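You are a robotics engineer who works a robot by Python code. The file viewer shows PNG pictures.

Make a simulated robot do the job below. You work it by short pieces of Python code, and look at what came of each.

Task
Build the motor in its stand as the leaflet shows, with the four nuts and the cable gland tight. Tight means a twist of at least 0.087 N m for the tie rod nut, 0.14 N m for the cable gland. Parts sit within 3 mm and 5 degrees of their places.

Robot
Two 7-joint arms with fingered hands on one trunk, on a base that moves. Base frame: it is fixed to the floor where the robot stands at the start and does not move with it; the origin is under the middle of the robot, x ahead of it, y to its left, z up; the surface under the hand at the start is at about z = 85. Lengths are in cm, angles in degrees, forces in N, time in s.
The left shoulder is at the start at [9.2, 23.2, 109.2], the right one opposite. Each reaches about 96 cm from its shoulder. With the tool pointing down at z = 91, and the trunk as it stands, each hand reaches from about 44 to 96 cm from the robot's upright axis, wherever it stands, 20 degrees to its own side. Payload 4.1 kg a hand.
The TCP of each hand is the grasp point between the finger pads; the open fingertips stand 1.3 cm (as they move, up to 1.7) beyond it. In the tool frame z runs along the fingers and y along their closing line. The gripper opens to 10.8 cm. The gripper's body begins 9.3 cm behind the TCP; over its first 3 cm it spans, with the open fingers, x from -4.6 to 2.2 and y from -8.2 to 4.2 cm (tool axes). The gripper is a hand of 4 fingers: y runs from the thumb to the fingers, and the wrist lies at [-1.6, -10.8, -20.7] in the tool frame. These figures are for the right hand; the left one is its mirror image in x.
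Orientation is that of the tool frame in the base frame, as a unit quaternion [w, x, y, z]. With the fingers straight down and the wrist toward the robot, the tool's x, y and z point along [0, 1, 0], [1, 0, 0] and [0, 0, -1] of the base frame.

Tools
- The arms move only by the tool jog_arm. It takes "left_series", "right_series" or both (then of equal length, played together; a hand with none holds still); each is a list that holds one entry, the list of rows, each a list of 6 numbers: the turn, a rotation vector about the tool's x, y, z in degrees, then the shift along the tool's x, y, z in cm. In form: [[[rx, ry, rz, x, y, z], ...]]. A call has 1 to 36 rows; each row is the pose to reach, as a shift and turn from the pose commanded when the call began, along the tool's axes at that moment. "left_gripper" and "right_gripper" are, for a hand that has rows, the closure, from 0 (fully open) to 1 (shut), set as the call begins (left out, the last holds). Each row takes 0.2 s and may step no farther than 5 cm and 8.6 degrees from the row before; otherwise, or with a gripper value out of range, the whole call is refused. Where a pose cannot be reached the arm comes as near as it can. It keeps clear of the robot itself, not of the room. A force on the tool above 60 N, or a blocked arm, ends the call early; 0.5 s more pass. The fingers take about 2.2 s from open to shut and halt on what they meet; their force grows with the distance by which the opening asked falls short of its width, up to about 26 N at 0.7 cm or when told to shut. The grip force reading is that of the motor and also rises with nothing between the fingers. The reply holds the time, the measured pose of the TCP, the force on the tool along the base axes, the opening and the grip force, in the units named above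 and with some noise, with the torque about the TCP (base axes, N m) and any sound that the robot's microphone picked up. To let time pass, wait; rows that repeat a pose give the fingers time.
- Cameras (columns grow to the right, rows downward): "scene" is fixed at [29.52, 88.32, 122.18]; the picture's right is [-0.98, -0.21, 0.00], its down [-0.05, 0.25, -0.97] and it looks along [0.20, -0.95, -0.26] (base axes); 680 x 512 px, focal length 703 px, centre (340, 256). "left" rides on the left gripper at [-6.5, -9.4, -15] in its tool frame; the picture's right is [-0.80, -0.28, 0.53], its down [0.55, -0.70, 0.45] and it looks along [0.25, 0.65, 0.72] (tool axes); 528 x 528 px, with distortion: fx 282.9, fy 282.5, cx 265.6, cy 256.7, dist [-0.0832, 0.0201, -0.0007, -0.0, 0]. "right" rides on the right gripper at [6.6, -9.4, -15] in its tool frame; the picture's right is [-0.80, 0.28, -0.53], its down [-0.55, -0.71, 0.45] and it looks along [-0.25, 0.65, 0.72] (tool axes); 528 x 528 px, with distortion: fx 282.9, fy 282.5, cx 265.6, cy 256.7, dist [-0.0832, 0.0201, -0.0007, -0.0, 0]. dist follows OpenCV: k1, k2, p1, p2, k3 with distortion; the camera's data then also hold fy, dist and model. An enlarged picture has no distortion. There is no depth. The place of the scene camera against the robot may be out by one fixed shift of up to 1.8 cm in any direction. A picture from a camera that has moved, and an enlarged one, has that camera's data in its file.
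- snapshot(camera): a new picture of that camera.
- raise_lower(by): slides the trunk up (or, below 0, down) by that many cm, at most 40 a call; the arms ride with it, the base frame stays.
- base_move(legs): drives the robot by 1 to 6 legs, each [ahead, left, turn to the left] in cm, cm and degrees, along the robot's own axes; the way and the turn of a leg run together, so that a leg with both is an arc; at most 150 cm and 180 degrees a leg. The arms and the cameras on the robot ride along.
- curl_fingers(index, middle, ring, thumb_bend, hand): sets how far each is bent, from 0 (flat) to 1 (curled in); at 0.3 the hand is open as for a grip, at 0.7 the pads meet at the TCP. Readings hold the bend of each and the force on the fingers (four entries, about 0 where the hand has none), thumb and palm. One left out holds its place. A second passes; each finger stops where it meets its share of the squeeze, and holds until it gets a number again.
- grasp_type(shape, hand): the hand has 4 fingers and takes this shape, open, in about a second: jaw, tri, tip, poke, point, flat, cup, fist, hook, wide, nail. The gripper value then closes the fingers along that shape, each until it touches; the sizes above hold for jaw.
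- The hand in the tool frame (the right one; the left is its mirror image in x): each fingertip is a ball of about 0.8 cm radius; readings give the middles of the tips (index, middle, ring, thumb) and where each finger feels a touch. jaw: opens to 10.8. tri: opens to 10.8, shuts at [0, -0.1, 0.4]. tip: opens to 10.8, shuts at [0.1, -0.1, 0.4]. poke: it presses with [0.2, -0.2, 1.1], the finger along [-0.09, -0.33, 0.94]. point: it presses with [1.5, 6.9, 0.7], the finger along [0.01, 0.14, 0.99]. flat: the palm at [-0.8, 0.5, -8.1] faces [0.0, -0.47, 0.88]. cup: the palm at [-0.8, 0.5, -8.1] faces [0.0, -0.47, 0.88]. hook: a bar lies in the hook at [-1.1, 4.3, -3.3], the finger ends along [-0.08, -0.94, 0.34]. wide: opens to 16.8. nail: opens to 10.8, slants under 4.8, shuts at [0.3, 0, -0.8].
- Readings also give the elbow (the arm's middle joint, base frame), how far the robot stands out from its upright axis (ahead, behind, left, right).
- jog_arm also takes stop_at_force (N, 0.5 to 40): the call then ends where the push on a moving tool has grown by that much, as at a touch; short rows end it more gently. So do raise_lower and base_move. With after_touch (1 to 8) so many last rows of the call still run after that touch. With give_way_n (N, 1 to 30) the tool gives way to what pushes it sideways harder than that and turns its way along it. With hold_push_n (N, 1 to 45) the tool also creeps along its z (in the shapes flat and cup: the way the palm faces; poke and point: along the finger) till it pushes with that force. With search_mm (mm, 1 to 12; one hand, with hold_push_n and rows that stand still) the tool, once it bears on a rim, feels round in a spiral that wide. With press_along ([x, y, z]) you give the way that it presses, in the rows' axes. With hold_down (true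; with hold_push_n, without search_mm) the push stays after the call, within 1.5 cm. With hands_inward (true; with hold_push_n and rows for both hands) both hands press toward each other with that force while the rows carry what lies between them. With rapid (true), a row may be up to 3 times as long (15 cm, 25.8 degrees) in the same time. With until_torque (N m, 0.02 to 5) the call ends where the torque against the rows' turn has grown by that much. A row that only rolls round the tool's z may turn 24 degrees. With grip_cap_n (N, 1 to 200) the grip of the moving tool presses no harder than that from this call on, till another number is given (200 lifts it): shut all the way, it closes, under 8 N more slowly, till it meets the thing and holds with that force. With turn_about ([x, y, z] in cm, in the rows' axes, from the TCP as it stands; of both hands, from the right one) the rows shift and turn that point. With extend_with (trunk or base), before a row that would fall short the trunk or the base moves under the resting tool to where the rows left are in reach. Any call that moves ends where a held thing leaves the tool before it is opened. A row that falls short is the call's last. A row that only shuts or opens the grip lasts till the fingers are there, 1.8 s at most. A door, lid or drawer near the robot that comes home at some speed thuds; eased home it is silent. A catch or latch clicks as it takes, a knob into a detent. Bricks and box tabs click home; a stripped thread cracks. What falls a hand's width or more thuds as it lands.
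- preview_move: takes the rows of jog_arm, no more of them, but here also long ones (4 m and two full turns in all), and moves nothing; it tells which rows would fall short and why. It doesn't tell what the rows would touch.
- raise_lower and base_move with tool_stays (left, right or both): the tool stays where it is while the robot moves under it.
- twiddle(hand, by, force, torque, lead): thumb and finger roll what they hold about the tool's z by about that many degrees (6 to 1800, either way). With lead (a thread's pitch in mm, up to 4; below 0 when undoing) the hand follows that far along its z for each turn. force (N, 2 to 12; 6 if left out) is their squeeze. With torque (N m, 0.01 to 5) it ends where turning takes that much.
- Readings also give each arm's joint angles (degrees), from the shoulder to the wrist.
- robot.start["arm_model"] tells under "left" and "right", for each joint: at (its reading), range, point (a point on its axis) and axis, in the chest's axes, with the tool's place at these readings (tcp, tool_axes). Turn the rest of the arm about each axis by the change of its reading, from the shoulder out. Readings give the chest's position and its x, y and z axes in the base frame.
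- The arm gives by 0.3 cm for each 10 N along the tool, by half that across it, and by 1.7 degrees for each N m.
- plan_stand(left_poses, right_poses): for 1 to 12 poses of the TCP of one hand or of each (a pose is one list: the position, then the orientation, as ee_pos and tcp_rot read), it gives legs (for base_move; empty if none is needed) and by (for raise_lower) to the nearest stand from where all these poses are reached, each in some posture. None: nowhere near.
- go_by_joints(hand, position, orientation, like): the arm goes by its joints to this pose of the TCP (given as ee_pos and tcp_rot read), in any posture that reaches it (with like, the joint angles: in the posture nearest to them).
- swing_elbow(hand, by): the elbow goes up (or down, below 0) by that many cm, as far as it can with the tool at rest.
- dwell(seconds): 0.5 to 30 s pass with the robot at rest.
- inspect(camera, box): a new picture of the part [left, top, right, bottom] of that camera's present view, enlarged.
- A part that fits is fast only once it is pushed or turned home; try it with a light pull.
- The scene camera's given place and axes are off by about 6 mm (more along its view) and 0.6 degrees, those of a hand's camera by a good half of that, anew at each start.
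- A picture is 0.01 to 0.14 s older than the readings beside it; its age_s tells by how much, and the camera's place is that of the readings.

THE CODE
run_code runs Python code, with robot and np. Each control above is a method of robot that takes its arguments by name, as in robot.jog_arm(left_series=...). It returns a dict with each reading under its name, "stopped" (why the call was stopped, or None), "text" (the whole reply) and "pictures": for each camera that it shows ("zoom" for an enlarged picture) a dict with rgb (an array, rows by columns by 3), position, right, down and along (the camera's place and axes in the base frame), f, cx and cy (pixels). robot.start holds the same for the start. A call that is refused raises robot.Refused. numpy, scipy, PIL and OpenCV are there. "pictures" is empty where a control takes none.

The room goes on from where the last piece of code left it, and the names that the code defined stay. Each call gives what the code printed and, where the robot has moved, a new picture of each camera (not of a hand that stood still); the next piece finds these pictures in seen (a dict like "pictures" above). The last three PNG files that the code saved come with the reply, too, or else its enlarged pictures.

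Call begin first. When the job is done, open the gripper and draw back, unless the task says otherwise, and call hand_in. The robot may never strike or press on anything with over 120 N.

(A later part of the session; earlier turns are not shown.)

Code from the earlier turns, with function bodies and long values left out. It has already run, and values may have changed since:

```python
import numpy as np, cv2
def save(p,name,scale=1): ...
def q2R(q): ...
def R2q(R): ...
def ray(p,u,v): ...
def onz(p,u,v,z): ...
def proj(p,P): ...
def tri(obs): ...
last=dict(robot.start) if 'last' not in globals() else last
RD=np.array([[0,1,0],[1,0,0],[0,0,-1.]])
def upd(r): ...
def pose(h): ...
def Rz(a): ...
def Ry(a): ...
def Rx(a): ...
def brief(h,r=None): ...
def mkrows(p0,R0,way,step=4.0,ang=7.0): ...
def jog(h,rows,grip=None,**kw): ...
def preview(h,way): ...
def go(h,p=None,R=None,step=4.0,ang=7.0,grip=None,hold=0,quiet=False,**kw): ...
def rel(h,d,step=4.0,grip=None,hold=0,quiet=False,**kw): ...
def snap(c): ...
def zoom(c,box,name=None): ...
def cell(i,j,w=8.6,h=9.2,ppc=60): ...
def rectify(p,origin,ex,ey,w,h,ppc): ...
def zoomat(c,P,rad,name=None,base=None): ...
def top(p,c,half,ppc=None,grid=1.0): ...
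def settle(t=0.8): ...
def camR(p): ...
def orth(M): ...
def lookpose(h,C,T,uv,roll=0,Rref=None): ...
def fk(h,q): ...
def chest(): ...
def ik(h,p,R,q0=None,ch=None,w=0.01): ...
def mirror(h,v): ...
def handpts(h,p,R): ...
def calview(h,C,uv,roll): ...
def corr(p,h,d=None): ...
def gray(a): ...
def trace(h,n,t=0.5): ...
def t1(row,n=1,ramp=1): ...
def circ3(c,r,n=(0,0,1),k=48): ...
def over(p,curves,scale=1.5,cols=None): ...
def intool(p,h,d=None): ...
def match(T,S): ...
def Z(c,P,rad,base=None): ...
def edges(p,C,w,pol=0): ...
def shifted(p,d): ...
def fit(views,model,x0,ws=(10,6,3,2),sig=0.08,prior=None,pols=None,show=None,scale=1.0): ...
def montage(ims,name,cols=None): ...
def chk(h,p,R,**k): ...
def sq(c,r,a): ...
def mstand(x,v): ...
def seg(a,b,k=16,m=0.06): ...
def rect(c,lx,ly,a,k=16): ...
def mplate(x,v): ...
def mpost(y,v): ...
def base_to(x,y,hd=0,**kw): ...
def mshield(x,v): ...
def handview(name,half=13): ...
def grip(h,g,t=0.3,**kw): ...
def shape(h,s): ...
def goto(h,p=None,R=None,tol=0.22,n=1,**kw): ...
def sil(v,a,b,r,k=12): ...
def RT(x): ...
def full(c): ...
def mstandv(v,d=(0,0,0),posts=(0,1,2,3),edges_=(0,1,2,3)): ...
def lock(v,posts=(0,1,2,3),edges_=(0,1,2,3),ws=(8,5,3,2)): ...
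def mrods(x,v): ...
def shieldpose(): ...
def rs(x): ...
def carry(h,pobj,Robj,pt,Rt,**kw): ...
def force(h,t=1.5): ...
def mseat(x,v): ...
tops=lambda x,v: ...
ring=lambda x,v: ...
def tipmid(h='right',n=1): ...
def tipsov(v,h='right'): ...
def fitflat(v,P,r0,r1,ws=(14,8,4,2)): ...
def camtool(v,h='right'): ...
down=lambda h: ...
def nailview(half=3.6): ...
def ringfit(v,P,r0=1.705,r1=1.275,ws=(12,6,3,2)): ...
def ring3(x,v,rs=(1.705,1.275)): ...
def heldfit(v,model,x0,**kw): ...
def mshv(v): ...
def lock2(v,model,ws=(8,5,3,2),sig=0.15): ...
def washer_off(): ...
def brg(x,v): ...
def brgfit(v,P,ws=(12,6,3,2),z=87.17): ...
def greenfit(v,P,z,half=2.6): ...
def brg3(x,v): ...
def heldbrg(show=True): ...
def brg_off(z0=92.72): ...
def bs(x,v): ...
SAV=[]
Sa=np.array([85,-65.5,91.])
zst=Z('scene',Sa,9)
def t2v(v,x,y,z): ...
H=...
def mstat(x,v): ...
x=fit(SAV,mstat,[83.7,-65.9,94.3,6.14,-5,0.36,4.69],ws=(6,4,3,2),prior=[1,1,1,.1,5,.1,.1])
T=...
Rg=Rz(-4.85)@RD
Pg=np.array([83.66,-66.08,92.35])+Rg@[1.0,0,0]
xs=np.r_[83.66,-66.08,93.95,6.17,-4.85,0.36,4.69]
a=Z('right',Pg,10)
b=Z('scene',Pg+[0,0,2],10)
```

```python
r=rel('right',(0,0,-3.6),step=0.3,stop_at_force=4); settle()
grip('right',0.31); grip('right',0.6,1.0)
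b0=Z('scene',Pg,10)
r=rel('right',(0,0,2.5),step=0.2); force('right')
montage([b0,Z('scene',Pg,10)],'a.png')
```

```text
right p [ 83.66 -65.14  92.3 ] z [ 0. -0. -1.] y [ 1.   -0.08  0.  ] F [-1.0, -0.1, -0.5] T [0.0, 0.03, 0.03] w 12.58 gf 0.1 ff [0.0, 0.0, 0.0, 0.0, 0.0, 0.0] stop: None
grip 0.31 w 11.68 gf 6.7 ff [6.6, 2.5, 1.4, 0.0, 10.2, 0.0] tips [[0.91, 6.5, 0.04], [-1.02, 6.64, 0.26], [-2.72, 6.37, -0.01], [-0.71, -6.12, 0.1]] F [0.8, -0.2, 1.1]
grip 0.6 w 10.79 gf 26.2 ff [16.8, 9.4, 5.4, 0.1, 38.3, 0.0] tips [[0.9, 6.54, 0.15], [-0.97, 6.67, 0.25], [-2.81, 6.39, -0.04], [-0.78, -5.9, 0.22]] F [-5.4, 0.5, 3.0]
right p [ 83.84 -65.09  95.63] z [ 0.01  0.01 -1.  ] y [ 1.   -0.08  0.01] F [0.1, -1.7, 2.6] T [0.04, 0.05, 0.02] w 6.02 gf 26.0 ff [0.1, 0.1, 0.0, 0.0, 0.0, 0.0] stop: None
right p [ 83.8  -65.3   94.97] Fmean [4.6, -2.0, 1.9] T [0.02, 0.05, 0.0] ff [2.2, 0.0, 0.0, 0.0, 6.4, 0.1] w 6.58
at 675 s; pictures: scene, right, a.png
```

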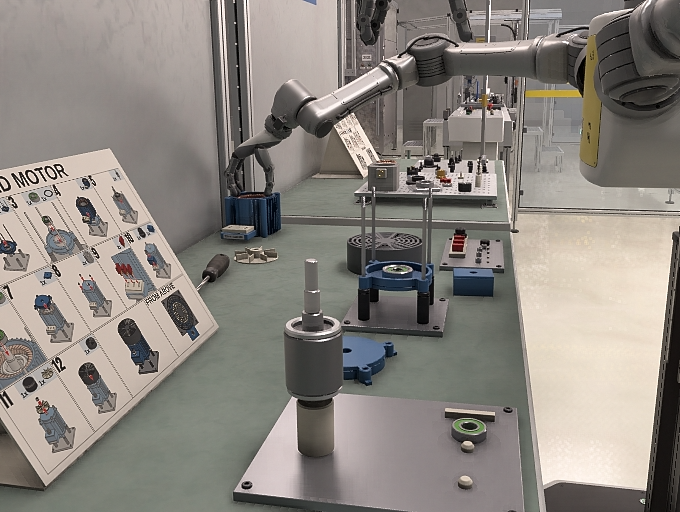

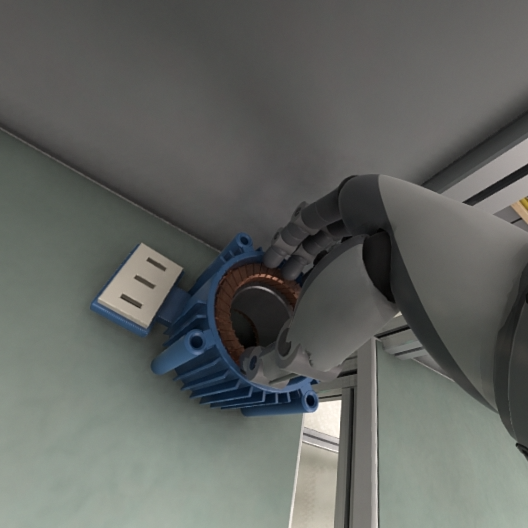

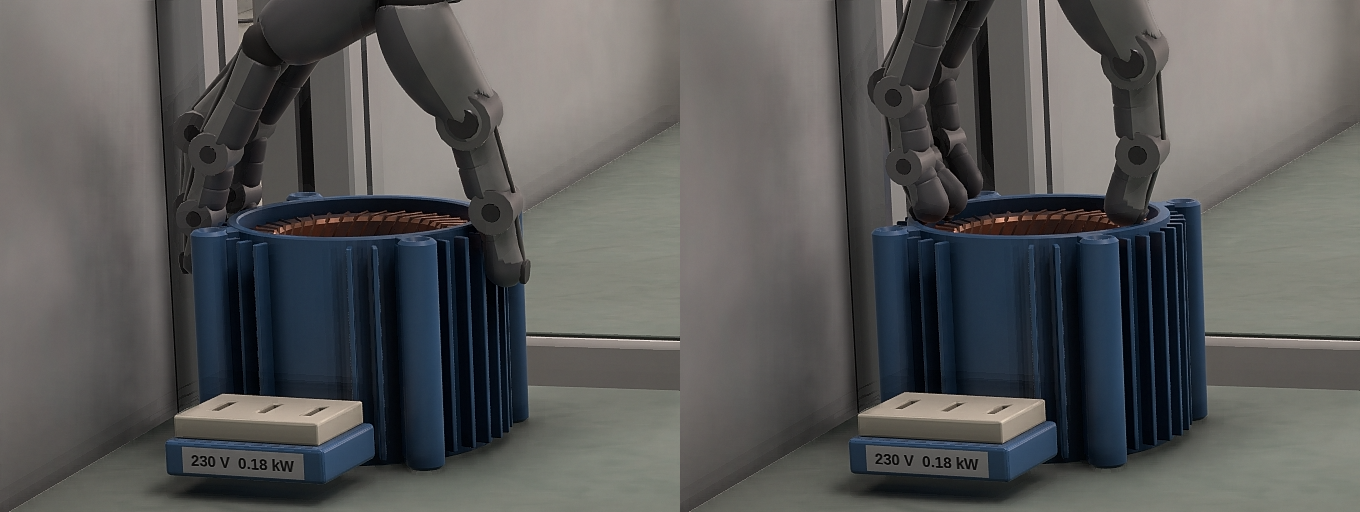

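```python
rel('right',(0,0,2),step=0.5,quiet=True); grip('right',0.25)
a=Z('right',Pg,10); x=fit([a],lambda x,v:mstat(np.r_[x[:2],93.95,6.17,x[2],0.36,4.69],v),[83.66,-66.08,-4.85],ws=(8,5,3),sig=0.001); print(x)
Rg=Rz(x[2])@RD; Pg=np.r_[x[:2],92.5]+Rg@[1.0,0,0]
goto('right',Pg+[0.1,0,3.2],Rg,step=0.5,stop_at_force=4)
r=rel('right',(0,0,-3.2),step=0.3,stop_at_force=4); settle()
grip('right',0.31); grip('right',1.0,1.0)
for i in range(7):
    rel('right',(0,0,0.15),quiet=True); r=settle(0.6); print(pose('right')[0],r.get('right_mean force'),r['right_torque'],r['right_finger forces'],r['right_gripper_width'],r['right_fingertips'][1],r['right_fingertips'][3])
print(r['text'])
save(Z('scene',Pg,10),'a.png')
```

```text
grip 0.25 w 12.59 gf 0.0 ff [0.0, 0.0, 0.1, 0.0, 0.1, 0.0] tips [[0.87, 7.02, -0.25], [-1.0, 7.06, -0.09], [-2.8, 7.09, -0.6], [-0.85, -6.98, -0.3]] F [0.3, -0.7, 0.2]
[ 83.73 -66.24  -6.18]
right at [ 83.88 -65.21  95.5 ] err [-0.06  0.03 -0.2 ] ang 0.32 F [0.5, 0.2, 0.0] w 12.59 stop None
right p [ 83.94 -65.14  92.4 ] z [ 0.01 -0.   -1.  ] y [ 0.99 -0.11  0.01] F [-0.1, -0.2, -0.6] T [-0.03, 0.02, 0.03] w 12.59 gf 0.1 ff [0.1, 0.0, 0.1, 0.0, 0.0, 0.0] stop: None
grip 0.31 w 11.73 gf 8.5 ff [5.5, 3.2, 1.8, 0.1, 11.9, 0.0] tips [[1.0, 6.5, 0.15], [-0.94, 6.57, 0.06], [-2.76, 6.35, 0.02], [-0.68, -6.1, 0.1]] F [-2.6, 1.1, 2.6]
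grip 1.0 w 10.77 gf 25.9 ff [16.4, 9.2, 5.6, 0.0, 39.8, 0.0] tips [[0.89, 6.31, 0.24], [-0.86, 6.61, 0.23], [-2.76, 6.35, 0.02], [-0.65, -6.01, 0.23]] F [-6.4, 0.8, 3.7]
[ 83.7  -65.35  92.62] [-5.55, -0.04, 3.03] [0.05, 0.19, -0.02] [17.1, 9.2, 6.3, 0.1, 38.3, 0.0] 10.78 [-0.91, 6.71, 0.15] [-0.67, -5.88, 0.21]
[ 83.7  -65.35  92.63] [-4.41, 0.02, 1.42] [0.05, 0.1, -0.03] [16.9, 8.9, 6.7, 0.0, 37.7, 0.0] 10.77 [-0.91, 6.71, 0.15] [-0.67, -5.88, 0.21]
[ 83.7  -65.35  92.64] [-4.28, 0.18, -0.17] [0.02, 0.15, -0.02] [16.6, 9.0, 6.6, 0.0, 37.1, 0.0] 10.77 [-0.91, 6.71, 0.15] [-0.63, -6.01, 0.2]
[ 83.71 -65.36  92.65] [-4.51, 1.71, -2.35] [0.03, 0.1, -0.08] [17.3, 9.1, 7.3, 0.1, 38.1, 0.0] 10.78 [-0.87, 6.59, 0.18] [-0.63, -6.01, 0.2]
[ 83.72 -65.25  92.57] [-4.07, 2.5, -5.99] [0.04, 0.07, -0.06] [16.9, 9.1, 7.9, 0.0, 37.8, 0.0] 10.78 [-0.87, 6.59, 0.18] [-0.63, -6.01, 0.2]
[ 83.74 -65.23  92.6 ] [-6.02, 0.68, -8.4] [0.09, -0.03, -0.06] [16.2, 9.0, 7.8, 0.1, 38.1, 0.0] 10.8 [-0.87, 6.59, 0.18] [-0.63, -6.01, 0.2]
[ 83.73 -65.24  92.62] [-4.23, 0.99, -10.68] [0.09, -0.01, -0.01] [16.8, 9.2, 8.2, 0.1, 36.5, 0.0] 10.79 [-0.87, 6.59, 0.18] [-0.63, -6.01, 0.2]
clock: 694.9
left_ee_pos: [39.18, -5.36, 126.12]
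left_tcp_rot: [-0.001, 0.705, 0.709, 0.001]
left_wrist_force: [0.2, 0.0, 0.6]
left_mean force: [-0.24, -0.07, 0.04]
left_torque: [-0.01, -0.01, -0.03]
left_gripper_width: 10.78
left_grip_force: 0.0
left_shape: jaw
left_bend: [0.3, 0.3, 0.3, 0.3]
left_finger forces: [0.0, 0.0, 0.1, 0.1, 0.0, 0.0]
left_fingertips: [[-0.94, 6.11, 0.38], [0.94, 6.17, 0.43], [2.81, 6.12, 0.02], [0.75, -6.16, 0.19]]
left_joint angles: [80.6, 126.4, -43.5, 144.0, 109.2, -70.6, 48.0]
left_elbow: [-0.93, 13.14, 137.97]
right_ee_pos: [83.73, -65.24, 92.62]
right_tcp_rot: [-0.002, 0.745, 0.667, -0.001]
right_wrist_force: [-3.4, 1.6, -11.0]
right_mean force: [-4.23, 0.99, -10.68]
right_torque: [0.09, -0.01, -0.01]
right_gripper_width: 10.79
right_grip_force: 25.7
right_shape: wide
right_bend: [0.31, 0.28, 0.29, 0.36]
right_finger forces: [16.8, 9.2, 8.2, 0.1, 36.5, 0.0]
right_fingertips: [[0.89, 6.31, 0.24], [-0.87, 6.59, 0.18], [-2.74, 6.39, 0.0], [-0.63, -6.01, 0.2]]
right_touch: [[0.78, 5.67, -1.3], [-1.0, 6.09, 0.16], [-2.57, 6.04, -0.13], [-0.57, -5.36, -1.29]]
right_joint angles: [82.3, 44.0, -96.1, 75.7, 58.5, -48.7, 74.2]
right_elbow: [43.86, -83.14, 122.89]
trunk travel left (down, up): [-72.3, 21.7]
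robot x, y, heading: [-0.01, -44.21, -0.0]
stands out: [92.2, 28.9, 66.0, 47.0]
chest position: [0.49, -44.22, 121.53]
chest axes: [[1.0, -0.0016, -0.0044], [0.0016, 1.0, -0.0007], [0.0044, 0.0007, 1.0]]
at 695 s; pictures: scene, right, a.png
```

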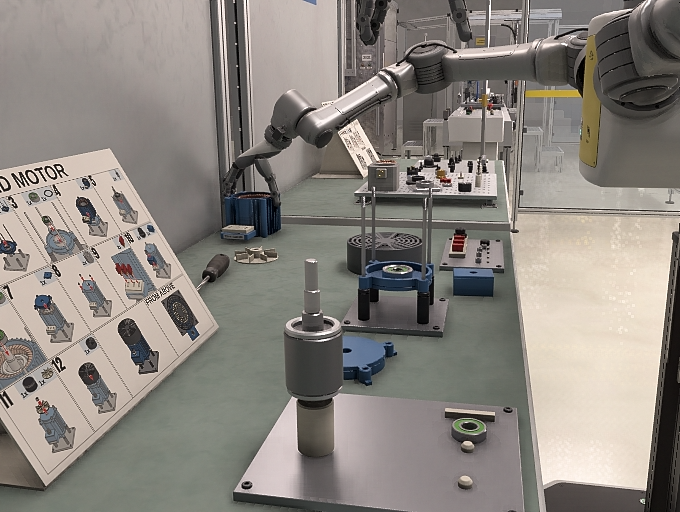

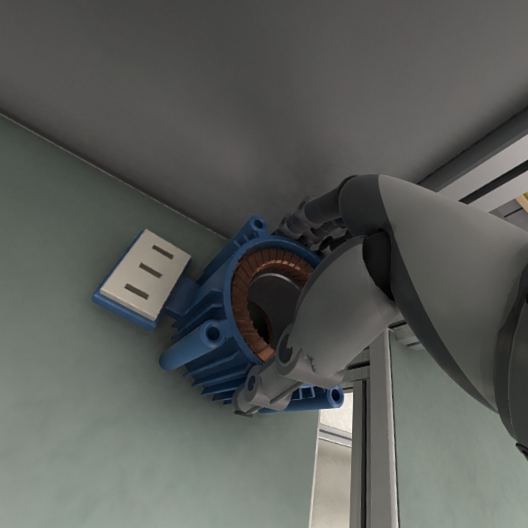

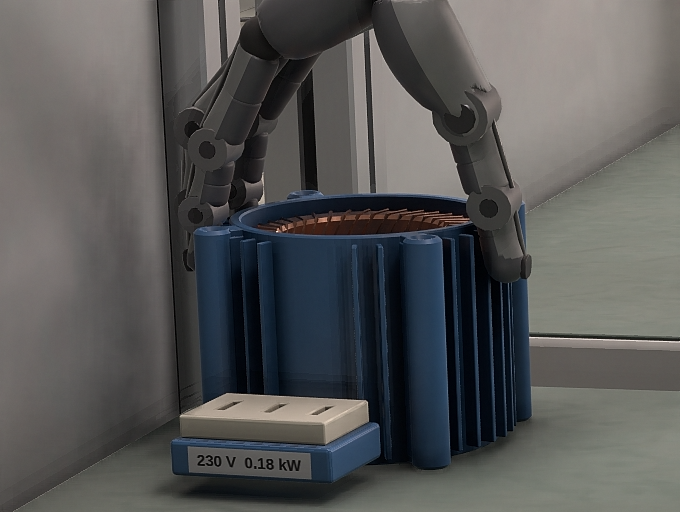

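```python
def pull(n,d=0.15):
    for i in range(n):
        r0=rel('right',(0,0,d),quiet=True); r=settle(0.6); print(pose('right')[0],r.get('right_mean force'),r['right_torque'],r['right_finger forces'],r['right_gripper_width'],np.array(r.get('right_touch',[]),dtype=object).tolist(),r0['stopped'])
        if r0['stopped'] or r['right_gripper_width']<10.4 or pose('right')[0][2]>zlim: break
zlim=93.1
pull(9)
save(Z('scene',Pg,10),'a.png')
```

```text
[ 83.8  -65.15  92.75] [-5.46, 1.15, -13.4] [0.09, -0.11, -0.01] [16.3, 9.1, 8.4, 0.0, 37.6, 0.1] 10.82 [[0.72, 5.67, -0.49], [-0.92, 6.11, 0.15], [-2.67, 5.85, 0.0], [-0.59, -5.32, -1.18]] None
[ 83.79 -65.15  92.76] [-3.1, 1.9, -16.08] [0.09, -0.12, 0.0] [17.0, 9.3, 8.5, 0.1, 35.9, 0.0] 10.82 [[0.73, 5.72, -0.6], [-0.97, 6.12, 0.28], [-2.62, 5.87, -0.04], [-0.58, -5.29, -1.22]] None
[ 83.71 -65.27  92.79] [-4.89, 1.71, -16.72] [0.08, -0.11, -0.02] [15.5, 9.7, 5.3, 0.1, 35.1, 0.0] 10.78 [[0.87, 5.85, -0.91], [-0.99, 6.2, 0.16], [-2.6, 6.02, 0.05], [-0.61, -5.19, -1.16]] None
[ 83.73 -65.26  92.83] [-4.07, 0.14, -18.57] [0.12, -0.12, 0.02] [15.4, 9.8, 5.6, 0.0, 33.8, 0.0] 10.78 [[0.92, 5.77, -0.89], [-0.93, 6.23, 0.17], [-2.58, 6.02, -0.03], [-0.66, -5.16, -1.14]] None
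[ 83.78 -65.32  92.79] [-3.89, 1.61, -20.38] [0.14, -0.01, 0.01] [15.7, 9.8, 5.4, 0.1, 33.5, 0.0] 10.78 [[0.87, 5.82, -0.92], [-0.98, 6.15, 0.15], [-2.73, 6.0, -0.06], [-0.7, -5.12, -1.25]] None
[ 83.77 -65.33  92.81] [-3.56, 2.33, -21.1] [0.08, -0.01, -0.01] [15.6, 9.6, 5.4, 0.0, 33.3, 0.0] 10.78 [[0.92, 5.84, -0.87], [-1.0, 6.18, 0.21], [-2.74, 5.95, 0.04], [-0.68, -5.16, -1.11]] None
[ 83.68 -65.34  92.98] [-2.16, 2.37, -22.29] [0.1, 0.08, -0.01] [15.4, 9.2, 5.5, 0.0, 30.7, 0.1] 10.8 [[0.97, 5.65, -0.74], [-1.01, 6.21, 0.21], [-2.76, 6.1, -0.01], [-0.6, -5.19, -0.84]] None
[ 83.57 -65.21  93.21] [-0.88, 3.07, -22.93] [0.09, 0.16, 0.03] [15.0, 9.2, 5.7, 0.0, 28.7, 0.0] 10.8 [[0.9, 5.65, -0.58], [-1.04, 6.22, 0.22], [-2.67, 6.05, -0.01], [-0.55, -5.19, -0.71]] None
at 705 s; pictures: scene, right, a.png
```

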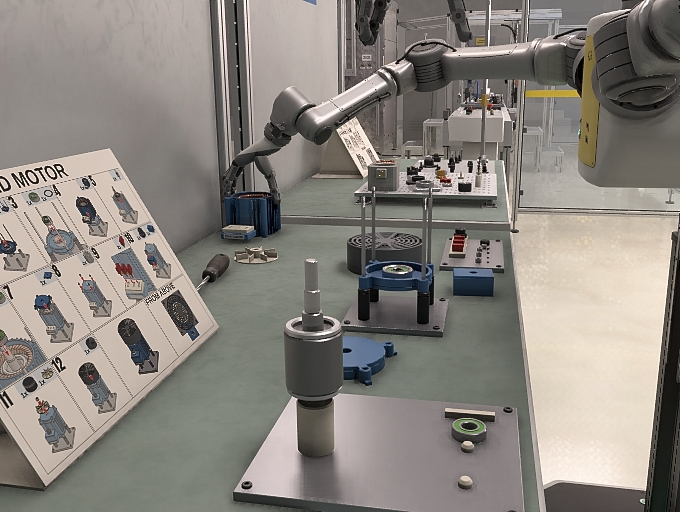

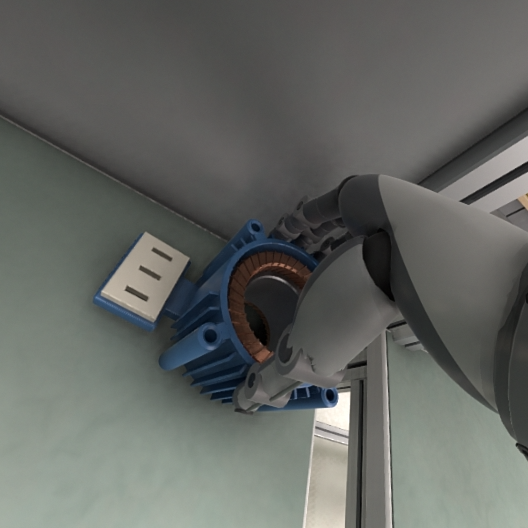

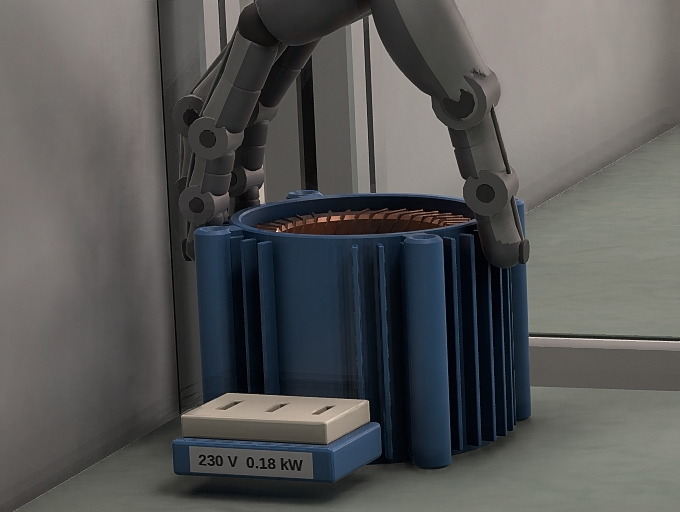

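```python
for i in range(12):
    rel('right',(0,0,-0.25),quiet=True); r=settle(0.5); 
    if r['right_mean force'][2]>-2: break
print(pose('right')[0],r['right_mean force'])
grip('right',0.25)
def Rside(h,th,yaw=0):
    return Rz(yaw)@RD@Ry(th if h=='right' else -th)
for th in [50,65,80]:
  print(th,Rside('right',th)[:,2])
  for cz in [112,122]:
    for dx in [58,66]:
      out=[]
      for z in [91,111]:
        q,e,m,pts=ik('right',(dx,-3.8,z),Rside('right',th),q0=[60,40,-45,90,0,-40,70],ch=(0,0,cz)); out.append('%s e%.1f m%.0f el%s'%(q.round(),e,m,pts[3].round()))
      print('  ',cz,dx,' | '.join(out))
```

```text
[ 83.76 -65.26  93.2 ] [-8.93, -0.51, 4.03]
grip 0.25 w 12.63 gf 0.0 ff [0.0, 0.0, 0.0, 0.1, 0.0, 0.0] tips [[0.9, 7.0, -0.19], [-0.99, 7.11, -0.16], [-2.66, 7.07, -0.49], [-0.76, -7.01, -0.45]] F [0.4, -0.5, 0.2]
50 [ 0.    0.77 -0.64]
   112 58 [ 34.  45. -43. 129.  34. -55.  94.] e0.0 m15 el[ 29. -47.  91.] | [ 57.  53. -34. 133.  58. -68. 102.] e0.0 m11 el[ 37. -48. 105.]
   112 66 [ 39.  40. -40. 115.  43. -53.  83.] e0.0 m29 el[ 33. -44.  92.] | [ 62.  51. -38. 118.  61. -62.  93.] e0.0 m26 el[ 39. -46. 106.]
   122 58 [ 25.  40. -45. 121.  27. -47.  86.] e0.0 m23 el[ 25. -45.  96.] | [ 43.  47. -36. 133.  45. -66.  96.] e0.0 m11 el[ 34. -47. 106.]
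   122 66 [ 33.  37. -44. 107.  37. -43.  78.] e0.0 m37 el[ 30. -43.  97.] | [ 50.  46. -39. 119.  51. -58.  90.] e0.0 m25 el[ 36. -46. 109.]
65 [ 0.    0.91 -0.42]
   112 58 [ 29.  48. -45. 126.  30. -35. 102.] e0.0 m18 el[ 26. -49.  90.] | [ 44.  43. -23. 134.  53. -65. 100.] e0.0 m10 el[ 35. -45.  95.]
   112 66 [ 33.  39. -36. 113.  47. -39.  82.] e0.0 m31 el[ 30. -44.  88.] | [ 50.  43. -26. 119.  58. -57.  92.] e0.0 m25 el[ 37. -44.  98.]
   122 58 [ 20.  40. -44. 117.  31. -28.  88.] e0.0 m27 el[ 22. -46.  95.] | [ 37.  50. -38. 132.  40. -46. 104.] e0.0 m12 el[ 30. -49. 104.]
   122 66 [ 30.  39. -45. 104.  44. -25.  79.] e0.0 m40 el[ 28. -44.  97.] | [ 39.  38. -28. 118.  51. -52.  85.] e0.0 m26 el[ 33. -43. 101.]
80 [ 0.    0.98 -0.17]
   112 58 [ 22.  43. -40. 122.  33. -21.  99.] e0.0 m22 el[ 23. -47.  86.] | [ 36.  41. -22. 133.  48. -50. 104.] e0.0 m11 el[ 31. -45.  91.]
   112 66 [ 29.  37. -35. 110.  55. -24.  79.] e0.0 m34 el[ 28. -44.  86.] | [ 41.  34. -18. 119.  56. -51.  90.] e0.0 m25 el[ 35. -41.  91.]
   122 58 [ 17.  39. -44. 112.  41. -12.  83.] e0.0 m32 el[ 20. -45.  93.] | [ 30.  48. -38. 129.  33. -30. 111.] e0.0 m15 el[ 27. -49. 101.]
   122 66 [ 30.  39. -48. 100.  63.  -8.  70.] e0.0 m44 el[ 28. -44.  97.] | [ 34.  37. -28. 116.  53. -37.  87.] e0.0 m28 el[ 30. -43.  98.]
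at 716 s; pictures: scene, right
```

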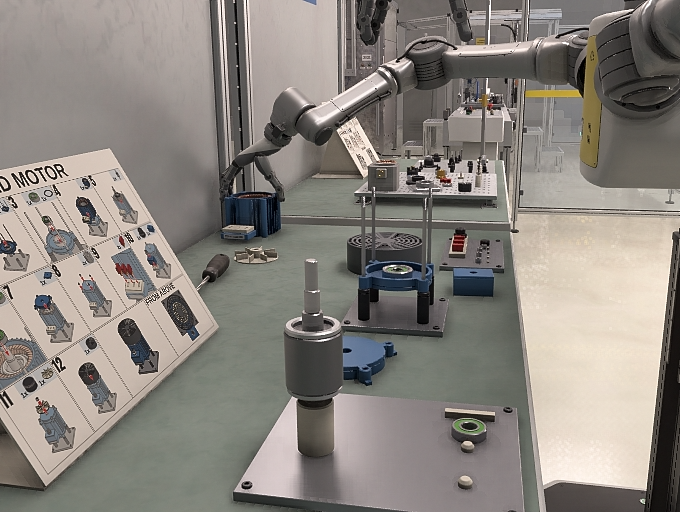

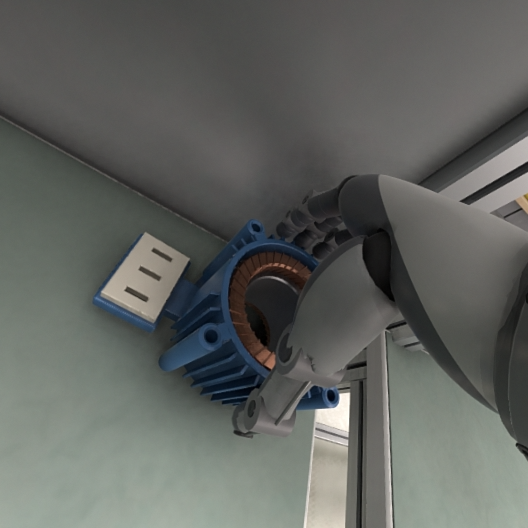

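```python
rel('right',(0.25,0,-0.7),step=0.2,stop_at_force=4,quiet=True)
grip('right',0.31); grip('right',1.0,1.0)
rel('right',(0,0,0.9),step=0.15,quiet=True); force('right',1)
r=rel('right',(-4,0.5,0),step=0.25); force('right',1)
r=rel('right',(-6,1.0,0),step=0.3); force('right',1); print(last.get('right_touch'))
save(Z('scene',pose('right')[0],11),'a.png')
```

```text
grip 0.31 w 11.27 gf 8.5 ff [4.1, 0.9, 1.4, 0.0, 12.0, 0.0] tips [[0.87, 6.12, 0.43], [-1.04, 6.37, 0.14], [-2.69, 6.31, 0.05], [-0.81, -6.24, -0.01]] F [-5.0, 0.8, 1.2]
grip 1.0 w 10.62 gf 26.0 ff [18.5, 7.2, 3.2, 0.1, 36.3, 0.1] tips [[0.92, 6.12, 0.3], [-1.03, 6.29, 0.33], [-2.78, 6.32, 0.02], [-0.76, -6.38, 0.15]] F [-5.4, 0.4, 6.2]
right p [ 84.07 -65.19  92.82] Fmean [-6.8, 2.2, -8.4] T [0.04, -0.36, 0.04] ff [14.8, 7.0, 4.5, 0.0, 31.3, 0.0] w 10.34
right p [ 80.26 -64.93  93.13] z [ 0. -0. -1.] y [ 0.99 -0.11  0.  ] F [14.3, -1.7, -7.3] T [0.06, 0.0, 0.12] w 10.61 gf 26.1 ff [18.8, 8.6, 9.9, 0.0, 23.1, 0.1] stop: None
right p [ 80.29 -64.93  93.14] Fmean [12.8, -0.1, -5.8] T [0.12, -0.02, 0.07] ff [19.6, 8.5, 9.7, 0.0, 23.3, 0.1] w 10.54
right p [ 74.58 -63.92  93.44] z [ 0. -0. -1.] y [ 0.99 -0.11  0.  ] F [14.4, -2.0, -0.6] T [0.06, 0.16, 0.13] w 10.42 gf 26.7 ff [18.8, 8.2, 12.8, 0.0, 24.2, 0.1] stop: None
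right p [ 74.57 -63.92  93.44] Fmean [14.9, -3.4, -0.3] T [0.07, 0.05, 0.09] ff [18.5, 8.3, 12.7, 0.1, 23.7, 0.1] w 10.41
[[0.68, 5.46, -0.54], [-1.03, 6.0, 0.19], [-2.59, 6.16, -0.23], [-0.77, -5.2, -0.52]]
at 734 s; pictures: scene, right, a.png
```

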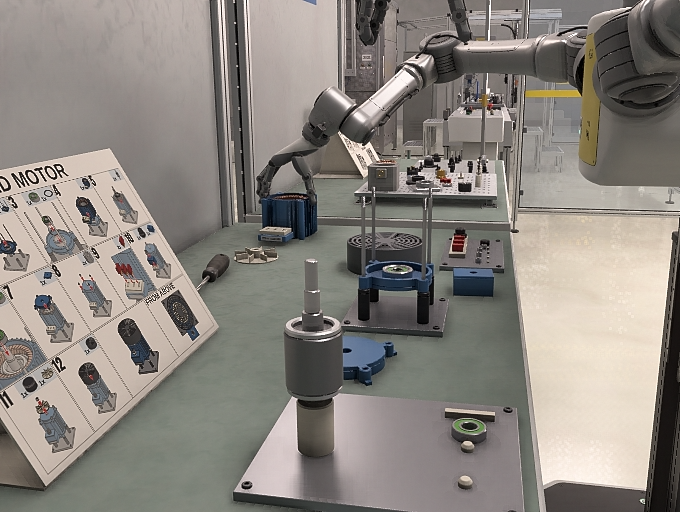

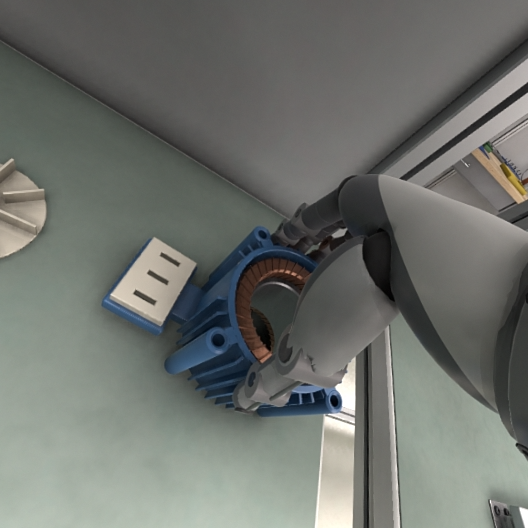

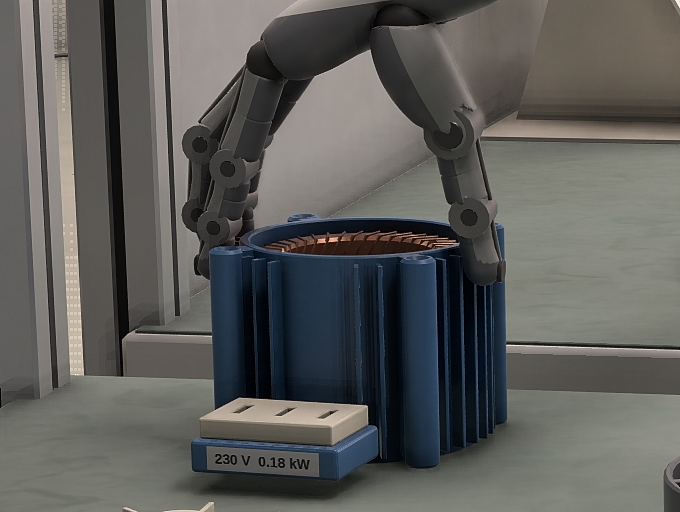

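```python
def relax(h,tol=2.5,n=5,k=0.045):
    for i in range(n):
        r=settle(0.6); F=np.array(r[h+'_mean force'])
        if np.abs(F).max()<tol: break
        rel(h,np.clip(F*k,-0.8,0.8),step=0.3,quiet=True)
def statfit(c,yaw,z=93.95):
    a=Z('right',np.r_[c,z],10)
    def md(x,v):
        P=sq(np.r_[x[:2],z],6.17,x[2]); p,R=pose('right'); out=[circ3(q,0.4,k=14) for q in P if (R.T@(q-p))[0]>0]
        C=circ3(np.r_[x[:2],z],4.7,k=90); ang=np.radians(np.linspace(-60,60,30))+np.arctan2(R[1,0],R[0,0])
        out.append(np.c_[x[0]+4.7*np.cos(ang),x[1]+4.7*np.sin(ang),z+0*ang]); return out
    x=fit([a],md,[c[0],c[1],yaw],ws=(14,8,5,3),sig=0.001,prior=[2,2,10]); statfit.im=over(a,md(x,a),1); return x
def handyaw(h='right'):
    R=pose(h)[1]; return np.degrees(np.arctan2(R[1,1],R[0,1]))
def regrip():
    relax('right'); grip('right',0.25); p,R=pose('right'); c=(p-R@[1.0,0,0])[:2]
    x=statfit(c,handyaw()); print('stator',x)
    Rg=Rz(x[2])@RD; go('right',np.r_[x[:2],92.4]+Rg@[1.0,0,0],Rg,step=0.25,ang=1,stop_at_force=5,quiet=True)
    jog('right',[[0]*6],grip=0.31); jog('right',[[0]*6]*3,grip=1.0); settle(); return x
def slide(c,yaw):
    p,R=pose('right'); Rg=Rz(yaw)@RD; r=go('right',np.r_[c,p[2]]+Rg@[1.0,0,0],Rg,step=0.3,ang=1.5,quiet=True); force('right',0.6); print(last.get('right_touch'),r['stopped'])
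x=regrip(); i1=statfit.im
slide((68.5,-63.5),22)
x=regrip(); i2=statfit.im
montage([i1,i2,Z('scene',pose('right')[0],11)],'a.png')
```

```text
grip 0.25 w 12.67 gf 0.0 ff [0.0, 0.0, 0.0, 0.1, 0.2, 0.0] tips [[0.8, 7.09, -0.27], [-0.97, 7.11, -0.02], [-2.71, 7.12, -0.48], [-0.87, -7.01, -0.23]] F [0.3, -0.2, -0.2]
stator [ 74.42 -65.32  -6.27]
right p [ 68.65 -62.83  92.72] Fmean [13.1, -3.0, 4.4] T [0.22, -0.15, -0.24] ff [18.6, 12.0, 6.3, 0.1, 21.8, 0.1] w 10.51
[[0.84, 5.77, -1.02], [-1.16, 6.66, 0.19], [-3.01, 6.67, -0.57], [-0.59, -4.61, -0.57]] None
grip 0.25 w 12.6 gf 0.0 ff [0.1, 0.0, 0.0, 0.1, 0.1, 0.0] tips [[0.76, 7.01, -0.19], [-0.89, 7.22, -0.15], [-2.67, 7.18, -0.49], [-0.78, -7.03, -0.42]] F [0.2, 0.6, 0.3]
stator [ 69.01 -63.7   23.22]
at 761 s; pictures: scene, right, a.png
```

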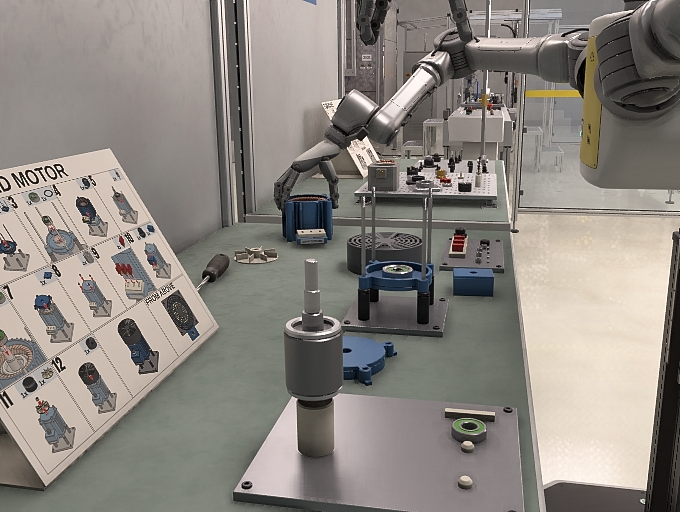

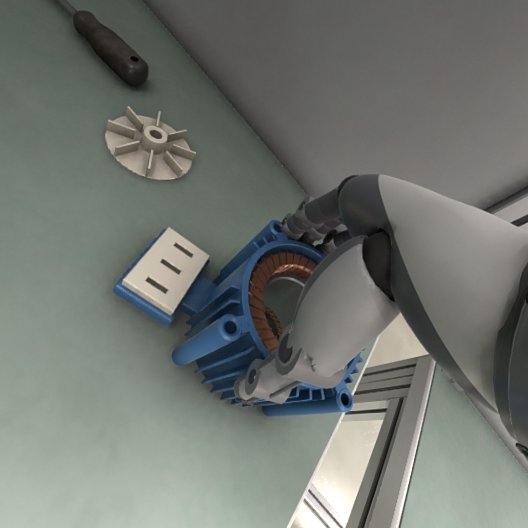

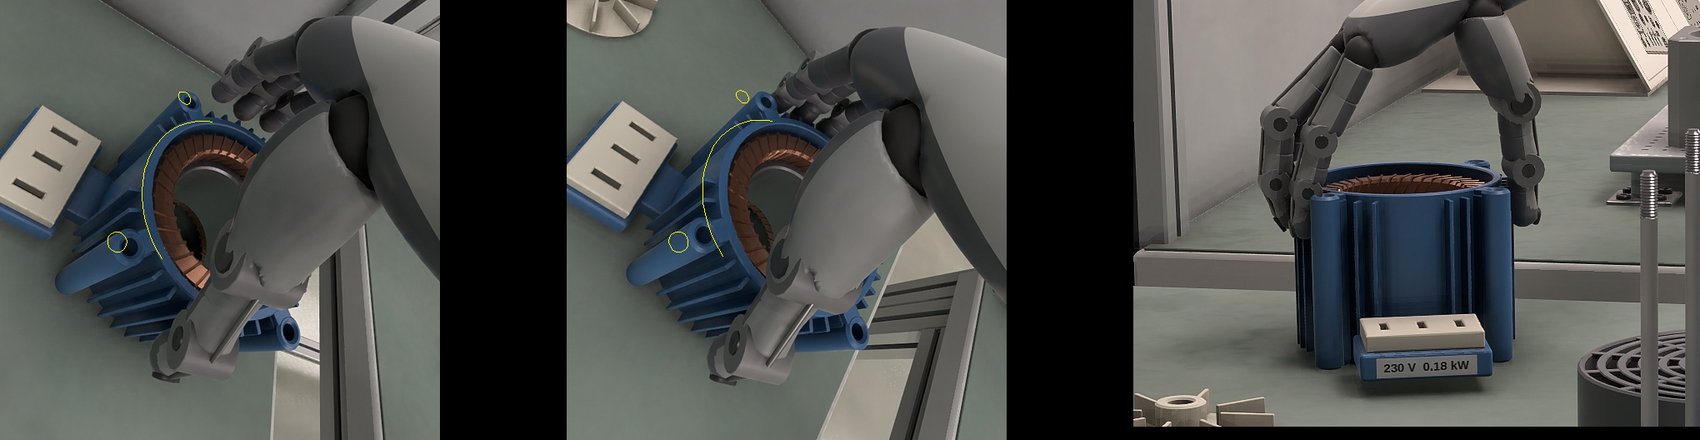

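```python
def holescore(v,c,z,half=9,ppc=30,r0=0.30,r1=0.45,r2=0.68):
    im=top(v,(c[0],c[1],z),half,ppc,grid=0).astype(np.float32); g=np.log(im[...,2]+8)
    Y,X=np.mgrid[-25:26,-25:26]/ppc; rr=np.hypot(X,Y); k=((rr>r1)&(rr<r2)).astype(np.float32); k/=k.sum(); k2=(rr<r0).astype(np.float32); k2/=k2.sum()
    blue=((im[...,2]>1.25*im[...,0])).astype(np.float32)
    s=(cv2.filter2D(g,-1,k)-cv2.filter2D(g,-1,k2))*cv2.filter2D(blue,-1,k)**3
    from scipy.ndimage import map_coordinates
    return lambda P: map_coordinates(s,[(c[0]+half-P[...,0])*ppc,(c[1]+half-P[...,1])*ppc],order=1)
def holefind(vs,c,yaw,z,rng=1.6,dyaw=12,rad=6.17):
    fs=[holescore(v,c,z) for v in vs]; best=np.array([c[0],c[1],yaw],float)
    for sp,da,n in [(rng,dyaw,25),(rng/8,dyaw/8,13)]:
        g=np.linspace(-1,1,n); X,Y,A=np.meshgrid(best[0]+sp*g,best[1]+sp*g,best[2]+da*g,indexing='ij'); S=0
        for k in range(4):
            P=np.stack([X+rad*np.cos(np.radians(A+45+90*k)),Y+rad*np.sin(np.radians(A+45+90*k))],-1)
            for f in fs: S=S+np.maximum(f(P),0)
        i=np.unravel_index(S.argmax(),S.shape); best=np.array([X[i],Y[i],A[i]])
    return best
def statfit(c,yaw,z=93.9):
    a=Z('right',np.r_[c,z],10); x=holefind([a],c,yaw,z)
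    statfit.im=over(a,[circ3(q,0.4) for q in sq(np.r_[x[:2],z],6.17,x[2])],1); return x
x=regrip(); i1=statfit.im
slide((64.5,-62.5),56)
x=regrip(); i2=statfit.im
slide((60,-62),92)
relax('right'); grip('right',0.25); p,R=pose('right'); x=statfit((p-R@[1.0,0,0])[:2],handyaw()); print(x)
montage([i1,i2,statfit.im],'a.png')
```

```text
grip 0.25 w 12.68 gf 0.2 ff [0.0, 0.0, 0.0, 0.1, 0.1, 0.1] tips [[0.82, 7.07, -0.21], [-0.91, 7.06, -0.11], [-2.72, 7.08, -0.56], [-0.8, -6.97, -0.32]] F [0.4, -0.4, 0.5]
stator [ 69.84 -64.43  20.1 ]
right p [ 64.43 -61.59  92.6 ] Fmean [14.5, 2.6, 1.3] T [0.17, 0.06, -0.21] ff [14.7, 8.6, 6.8, 0.0, 15.6, 0.0] w 10.35
[[0.6, 5.74, -0.65], [-1.14, 6.38, 0.01], [-3.0, 6.45, -0.61], [-0.68, -4.7, 0.01]] None
grip 0.25 w 12.64 gf 0.0 ff [0.0, 0.1, 0.0, 0.0, 0.1, 0.0] tips [[0.89, 6.97, -0.15], [-0.99, 6.99, -0.12], [-2.69, 7.24, -0.48], [-0.79, -6.97, -0.22]] F [0.2, 0.0, 0.0]
stator [ 66.31 -62.35  53.03]
right p [ 58.92 -62.2   92.46] Fmean [-0.1, -0.6, 0.5] T [0.01, -0.02, -0.01] ff [0.0, 0.0, 0.0, 0.0, 0.1, 0.1] w 11.68
[[0.65, 5.65, -1.21], [-1.1, 5.87, 0.25], None, None] None
grip 0.25 w 12.65 gf 0.1 ff [0.1, 0.1, 0.0, 0.0, 0.0, 0.0] tips [[0.85, 6.96, -0.22], [-0.8, 7.12, -0.1], [-2.72, 7.13, -0.56], [-0.79, -7.02, -0.31]] F [-0.1, 0.6, -0.5]
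[ 61.72 -63.64  90.33]
at 801 s; pictures: scene, right, a.png
```

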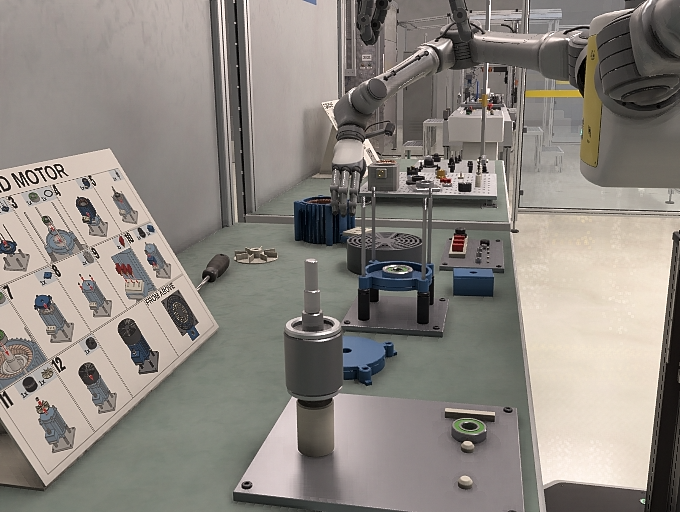

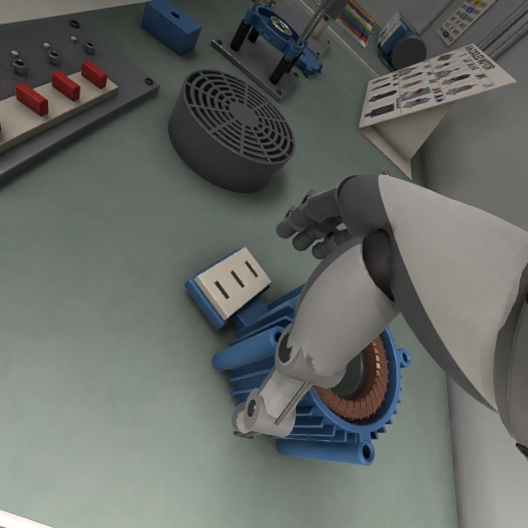

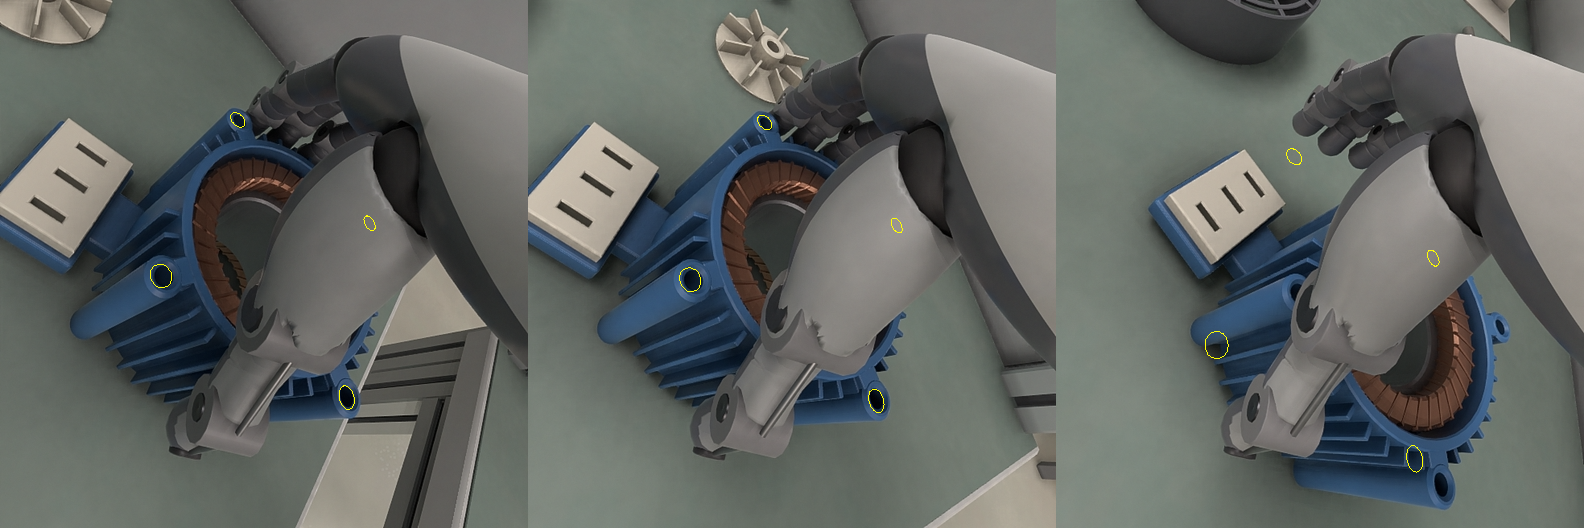

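```python
rel('right',(0,0,5),step=0.5,stop_at_force=4); go('right',(62,-64,106),quiet=True)
goto('right',(64,-72,108),RD)
a=Z('right',(64,-63,92),13); x=holefind([a],(64.5,-63),75,93.9,rng=3,dyaw=25); print(x)
save(top(a,(63,-63,93.9),12,30),'a.png')
```

```text
right p [ 58.97 -62.26  97.59] z [ 0.   -0.01 -1.  ] y [-0.03  1.   -0.01] F [-0.1, -0.1, 0.4] T [0.04, 0.02, 0.0] w 12.65 gf 0.0 ff [0.0, 0.0, 0.1, 0.1, 0.1, 0.1] stop: None
right at [ 64.15 -71.8  108.01] err [0.15 0.2  0.01] ang 0.46 F [-0.4, -0.5, 1.1] w 12.65 stop None
[ 65.44 -62.31  66.67]
at 809 s; pictures: scene, right, a.png
```

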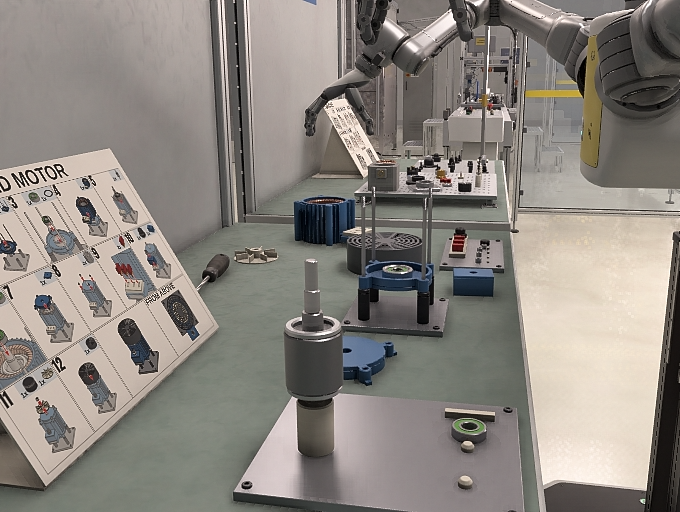

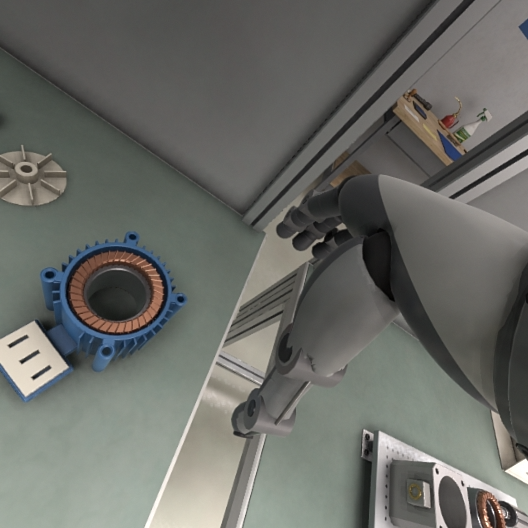

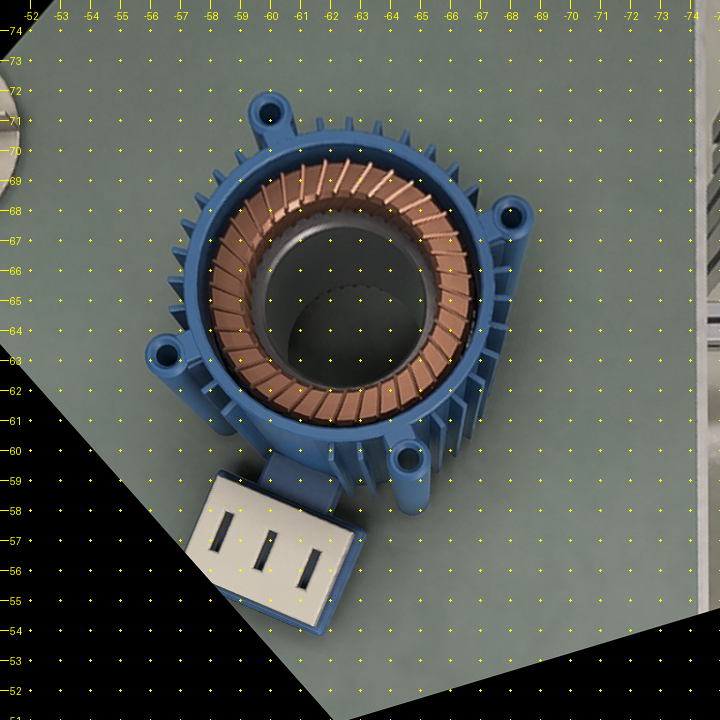

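```python
Rg=Rz(x[2])@RD; Pg=np.r_[x[:2],92.4]+Rg@[1.0,0,0]
go('right',Pg+[0,0,12],Rg,quiet=True); goto('right',Pg+[0,0,3.6],Rg,step=1,stop_at_force=4)
r=rel('right',(0,0,-3.6),step=0.3,stop_at_force=4)
jog('right',[[0]*6],grip=0.31); jog('right',[[0]*6]*3,grip=1.0); settle()
slide(x[:2],92)
p,R=pose('right'); go('right',None,Rz(-1.5)@R,quiet=True); relax('right',n=2); grip('right',0.25)
rel('right',(0,0,5),step=0.5,stop_at_force=4,quiet=True); go('right',(62,-64,106),quiet=True)
goto('right',(66,-70,108),RD)
a=Z('right',(64,-63,92),13); x=holefind([a],x[:2],88,93.9,rng=3,dyaw=25); print(x)
save(top(a,(63,-63,93.9),12,24),'a.png')
```

```text
right at [ 64.39 -62.01  96.13] err [-0.13 -0.09  0.13] ang 0.26 F [-0.8, 0.4, 0.6] w 12.65 stop None
right p [ 64.7  -61.85  92.58] z [-0.  0. -1.] y [0.4  0.92 0.  ] F [-0.2, 1.0, -0.1] T [0.01, 0.04, 0.04] w 12.65 gf 0.1 ff [0.0, 0.1, 0.1, 0.0, 0.1, 0.0] stop: None
right p [ 64.47 -62.13  92.74] Fmean [2.8, -1.8, 1.3] T [0.24, -0.04, -1.11] ff [17.7, 10.0, 8.4, 0.0, 39.4, 0.1] w 10.77
[[0.65, 5.84, -0.78], [-1.06, 6.19, 0.2], [-2.74, 6.01, -0.02], [-0.61, -5.18, -1.22]] None
grip 0.25 w 12.63 gf 0.1 ff [0.0, 0.0, 0.0, 0.0, 0.0, 0.1] tips [[0.93, 7.07, -0.12], [-0.99, 7.08, -0.08], [-2.83, 7.14, -0.58], [-0.78, -7.04, -0.3]] F [-0.6, 0.3, -0.5]
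right at [ 66.16 -69.94 108.05] err [0.16 0.06 0.05] ang 0.40 F [-0.6, 0.2, 0.3] w 12.63 stop None
[ 65.5  -61.56  86.44]
at 839 s; pictures: scene, right, a.png
```

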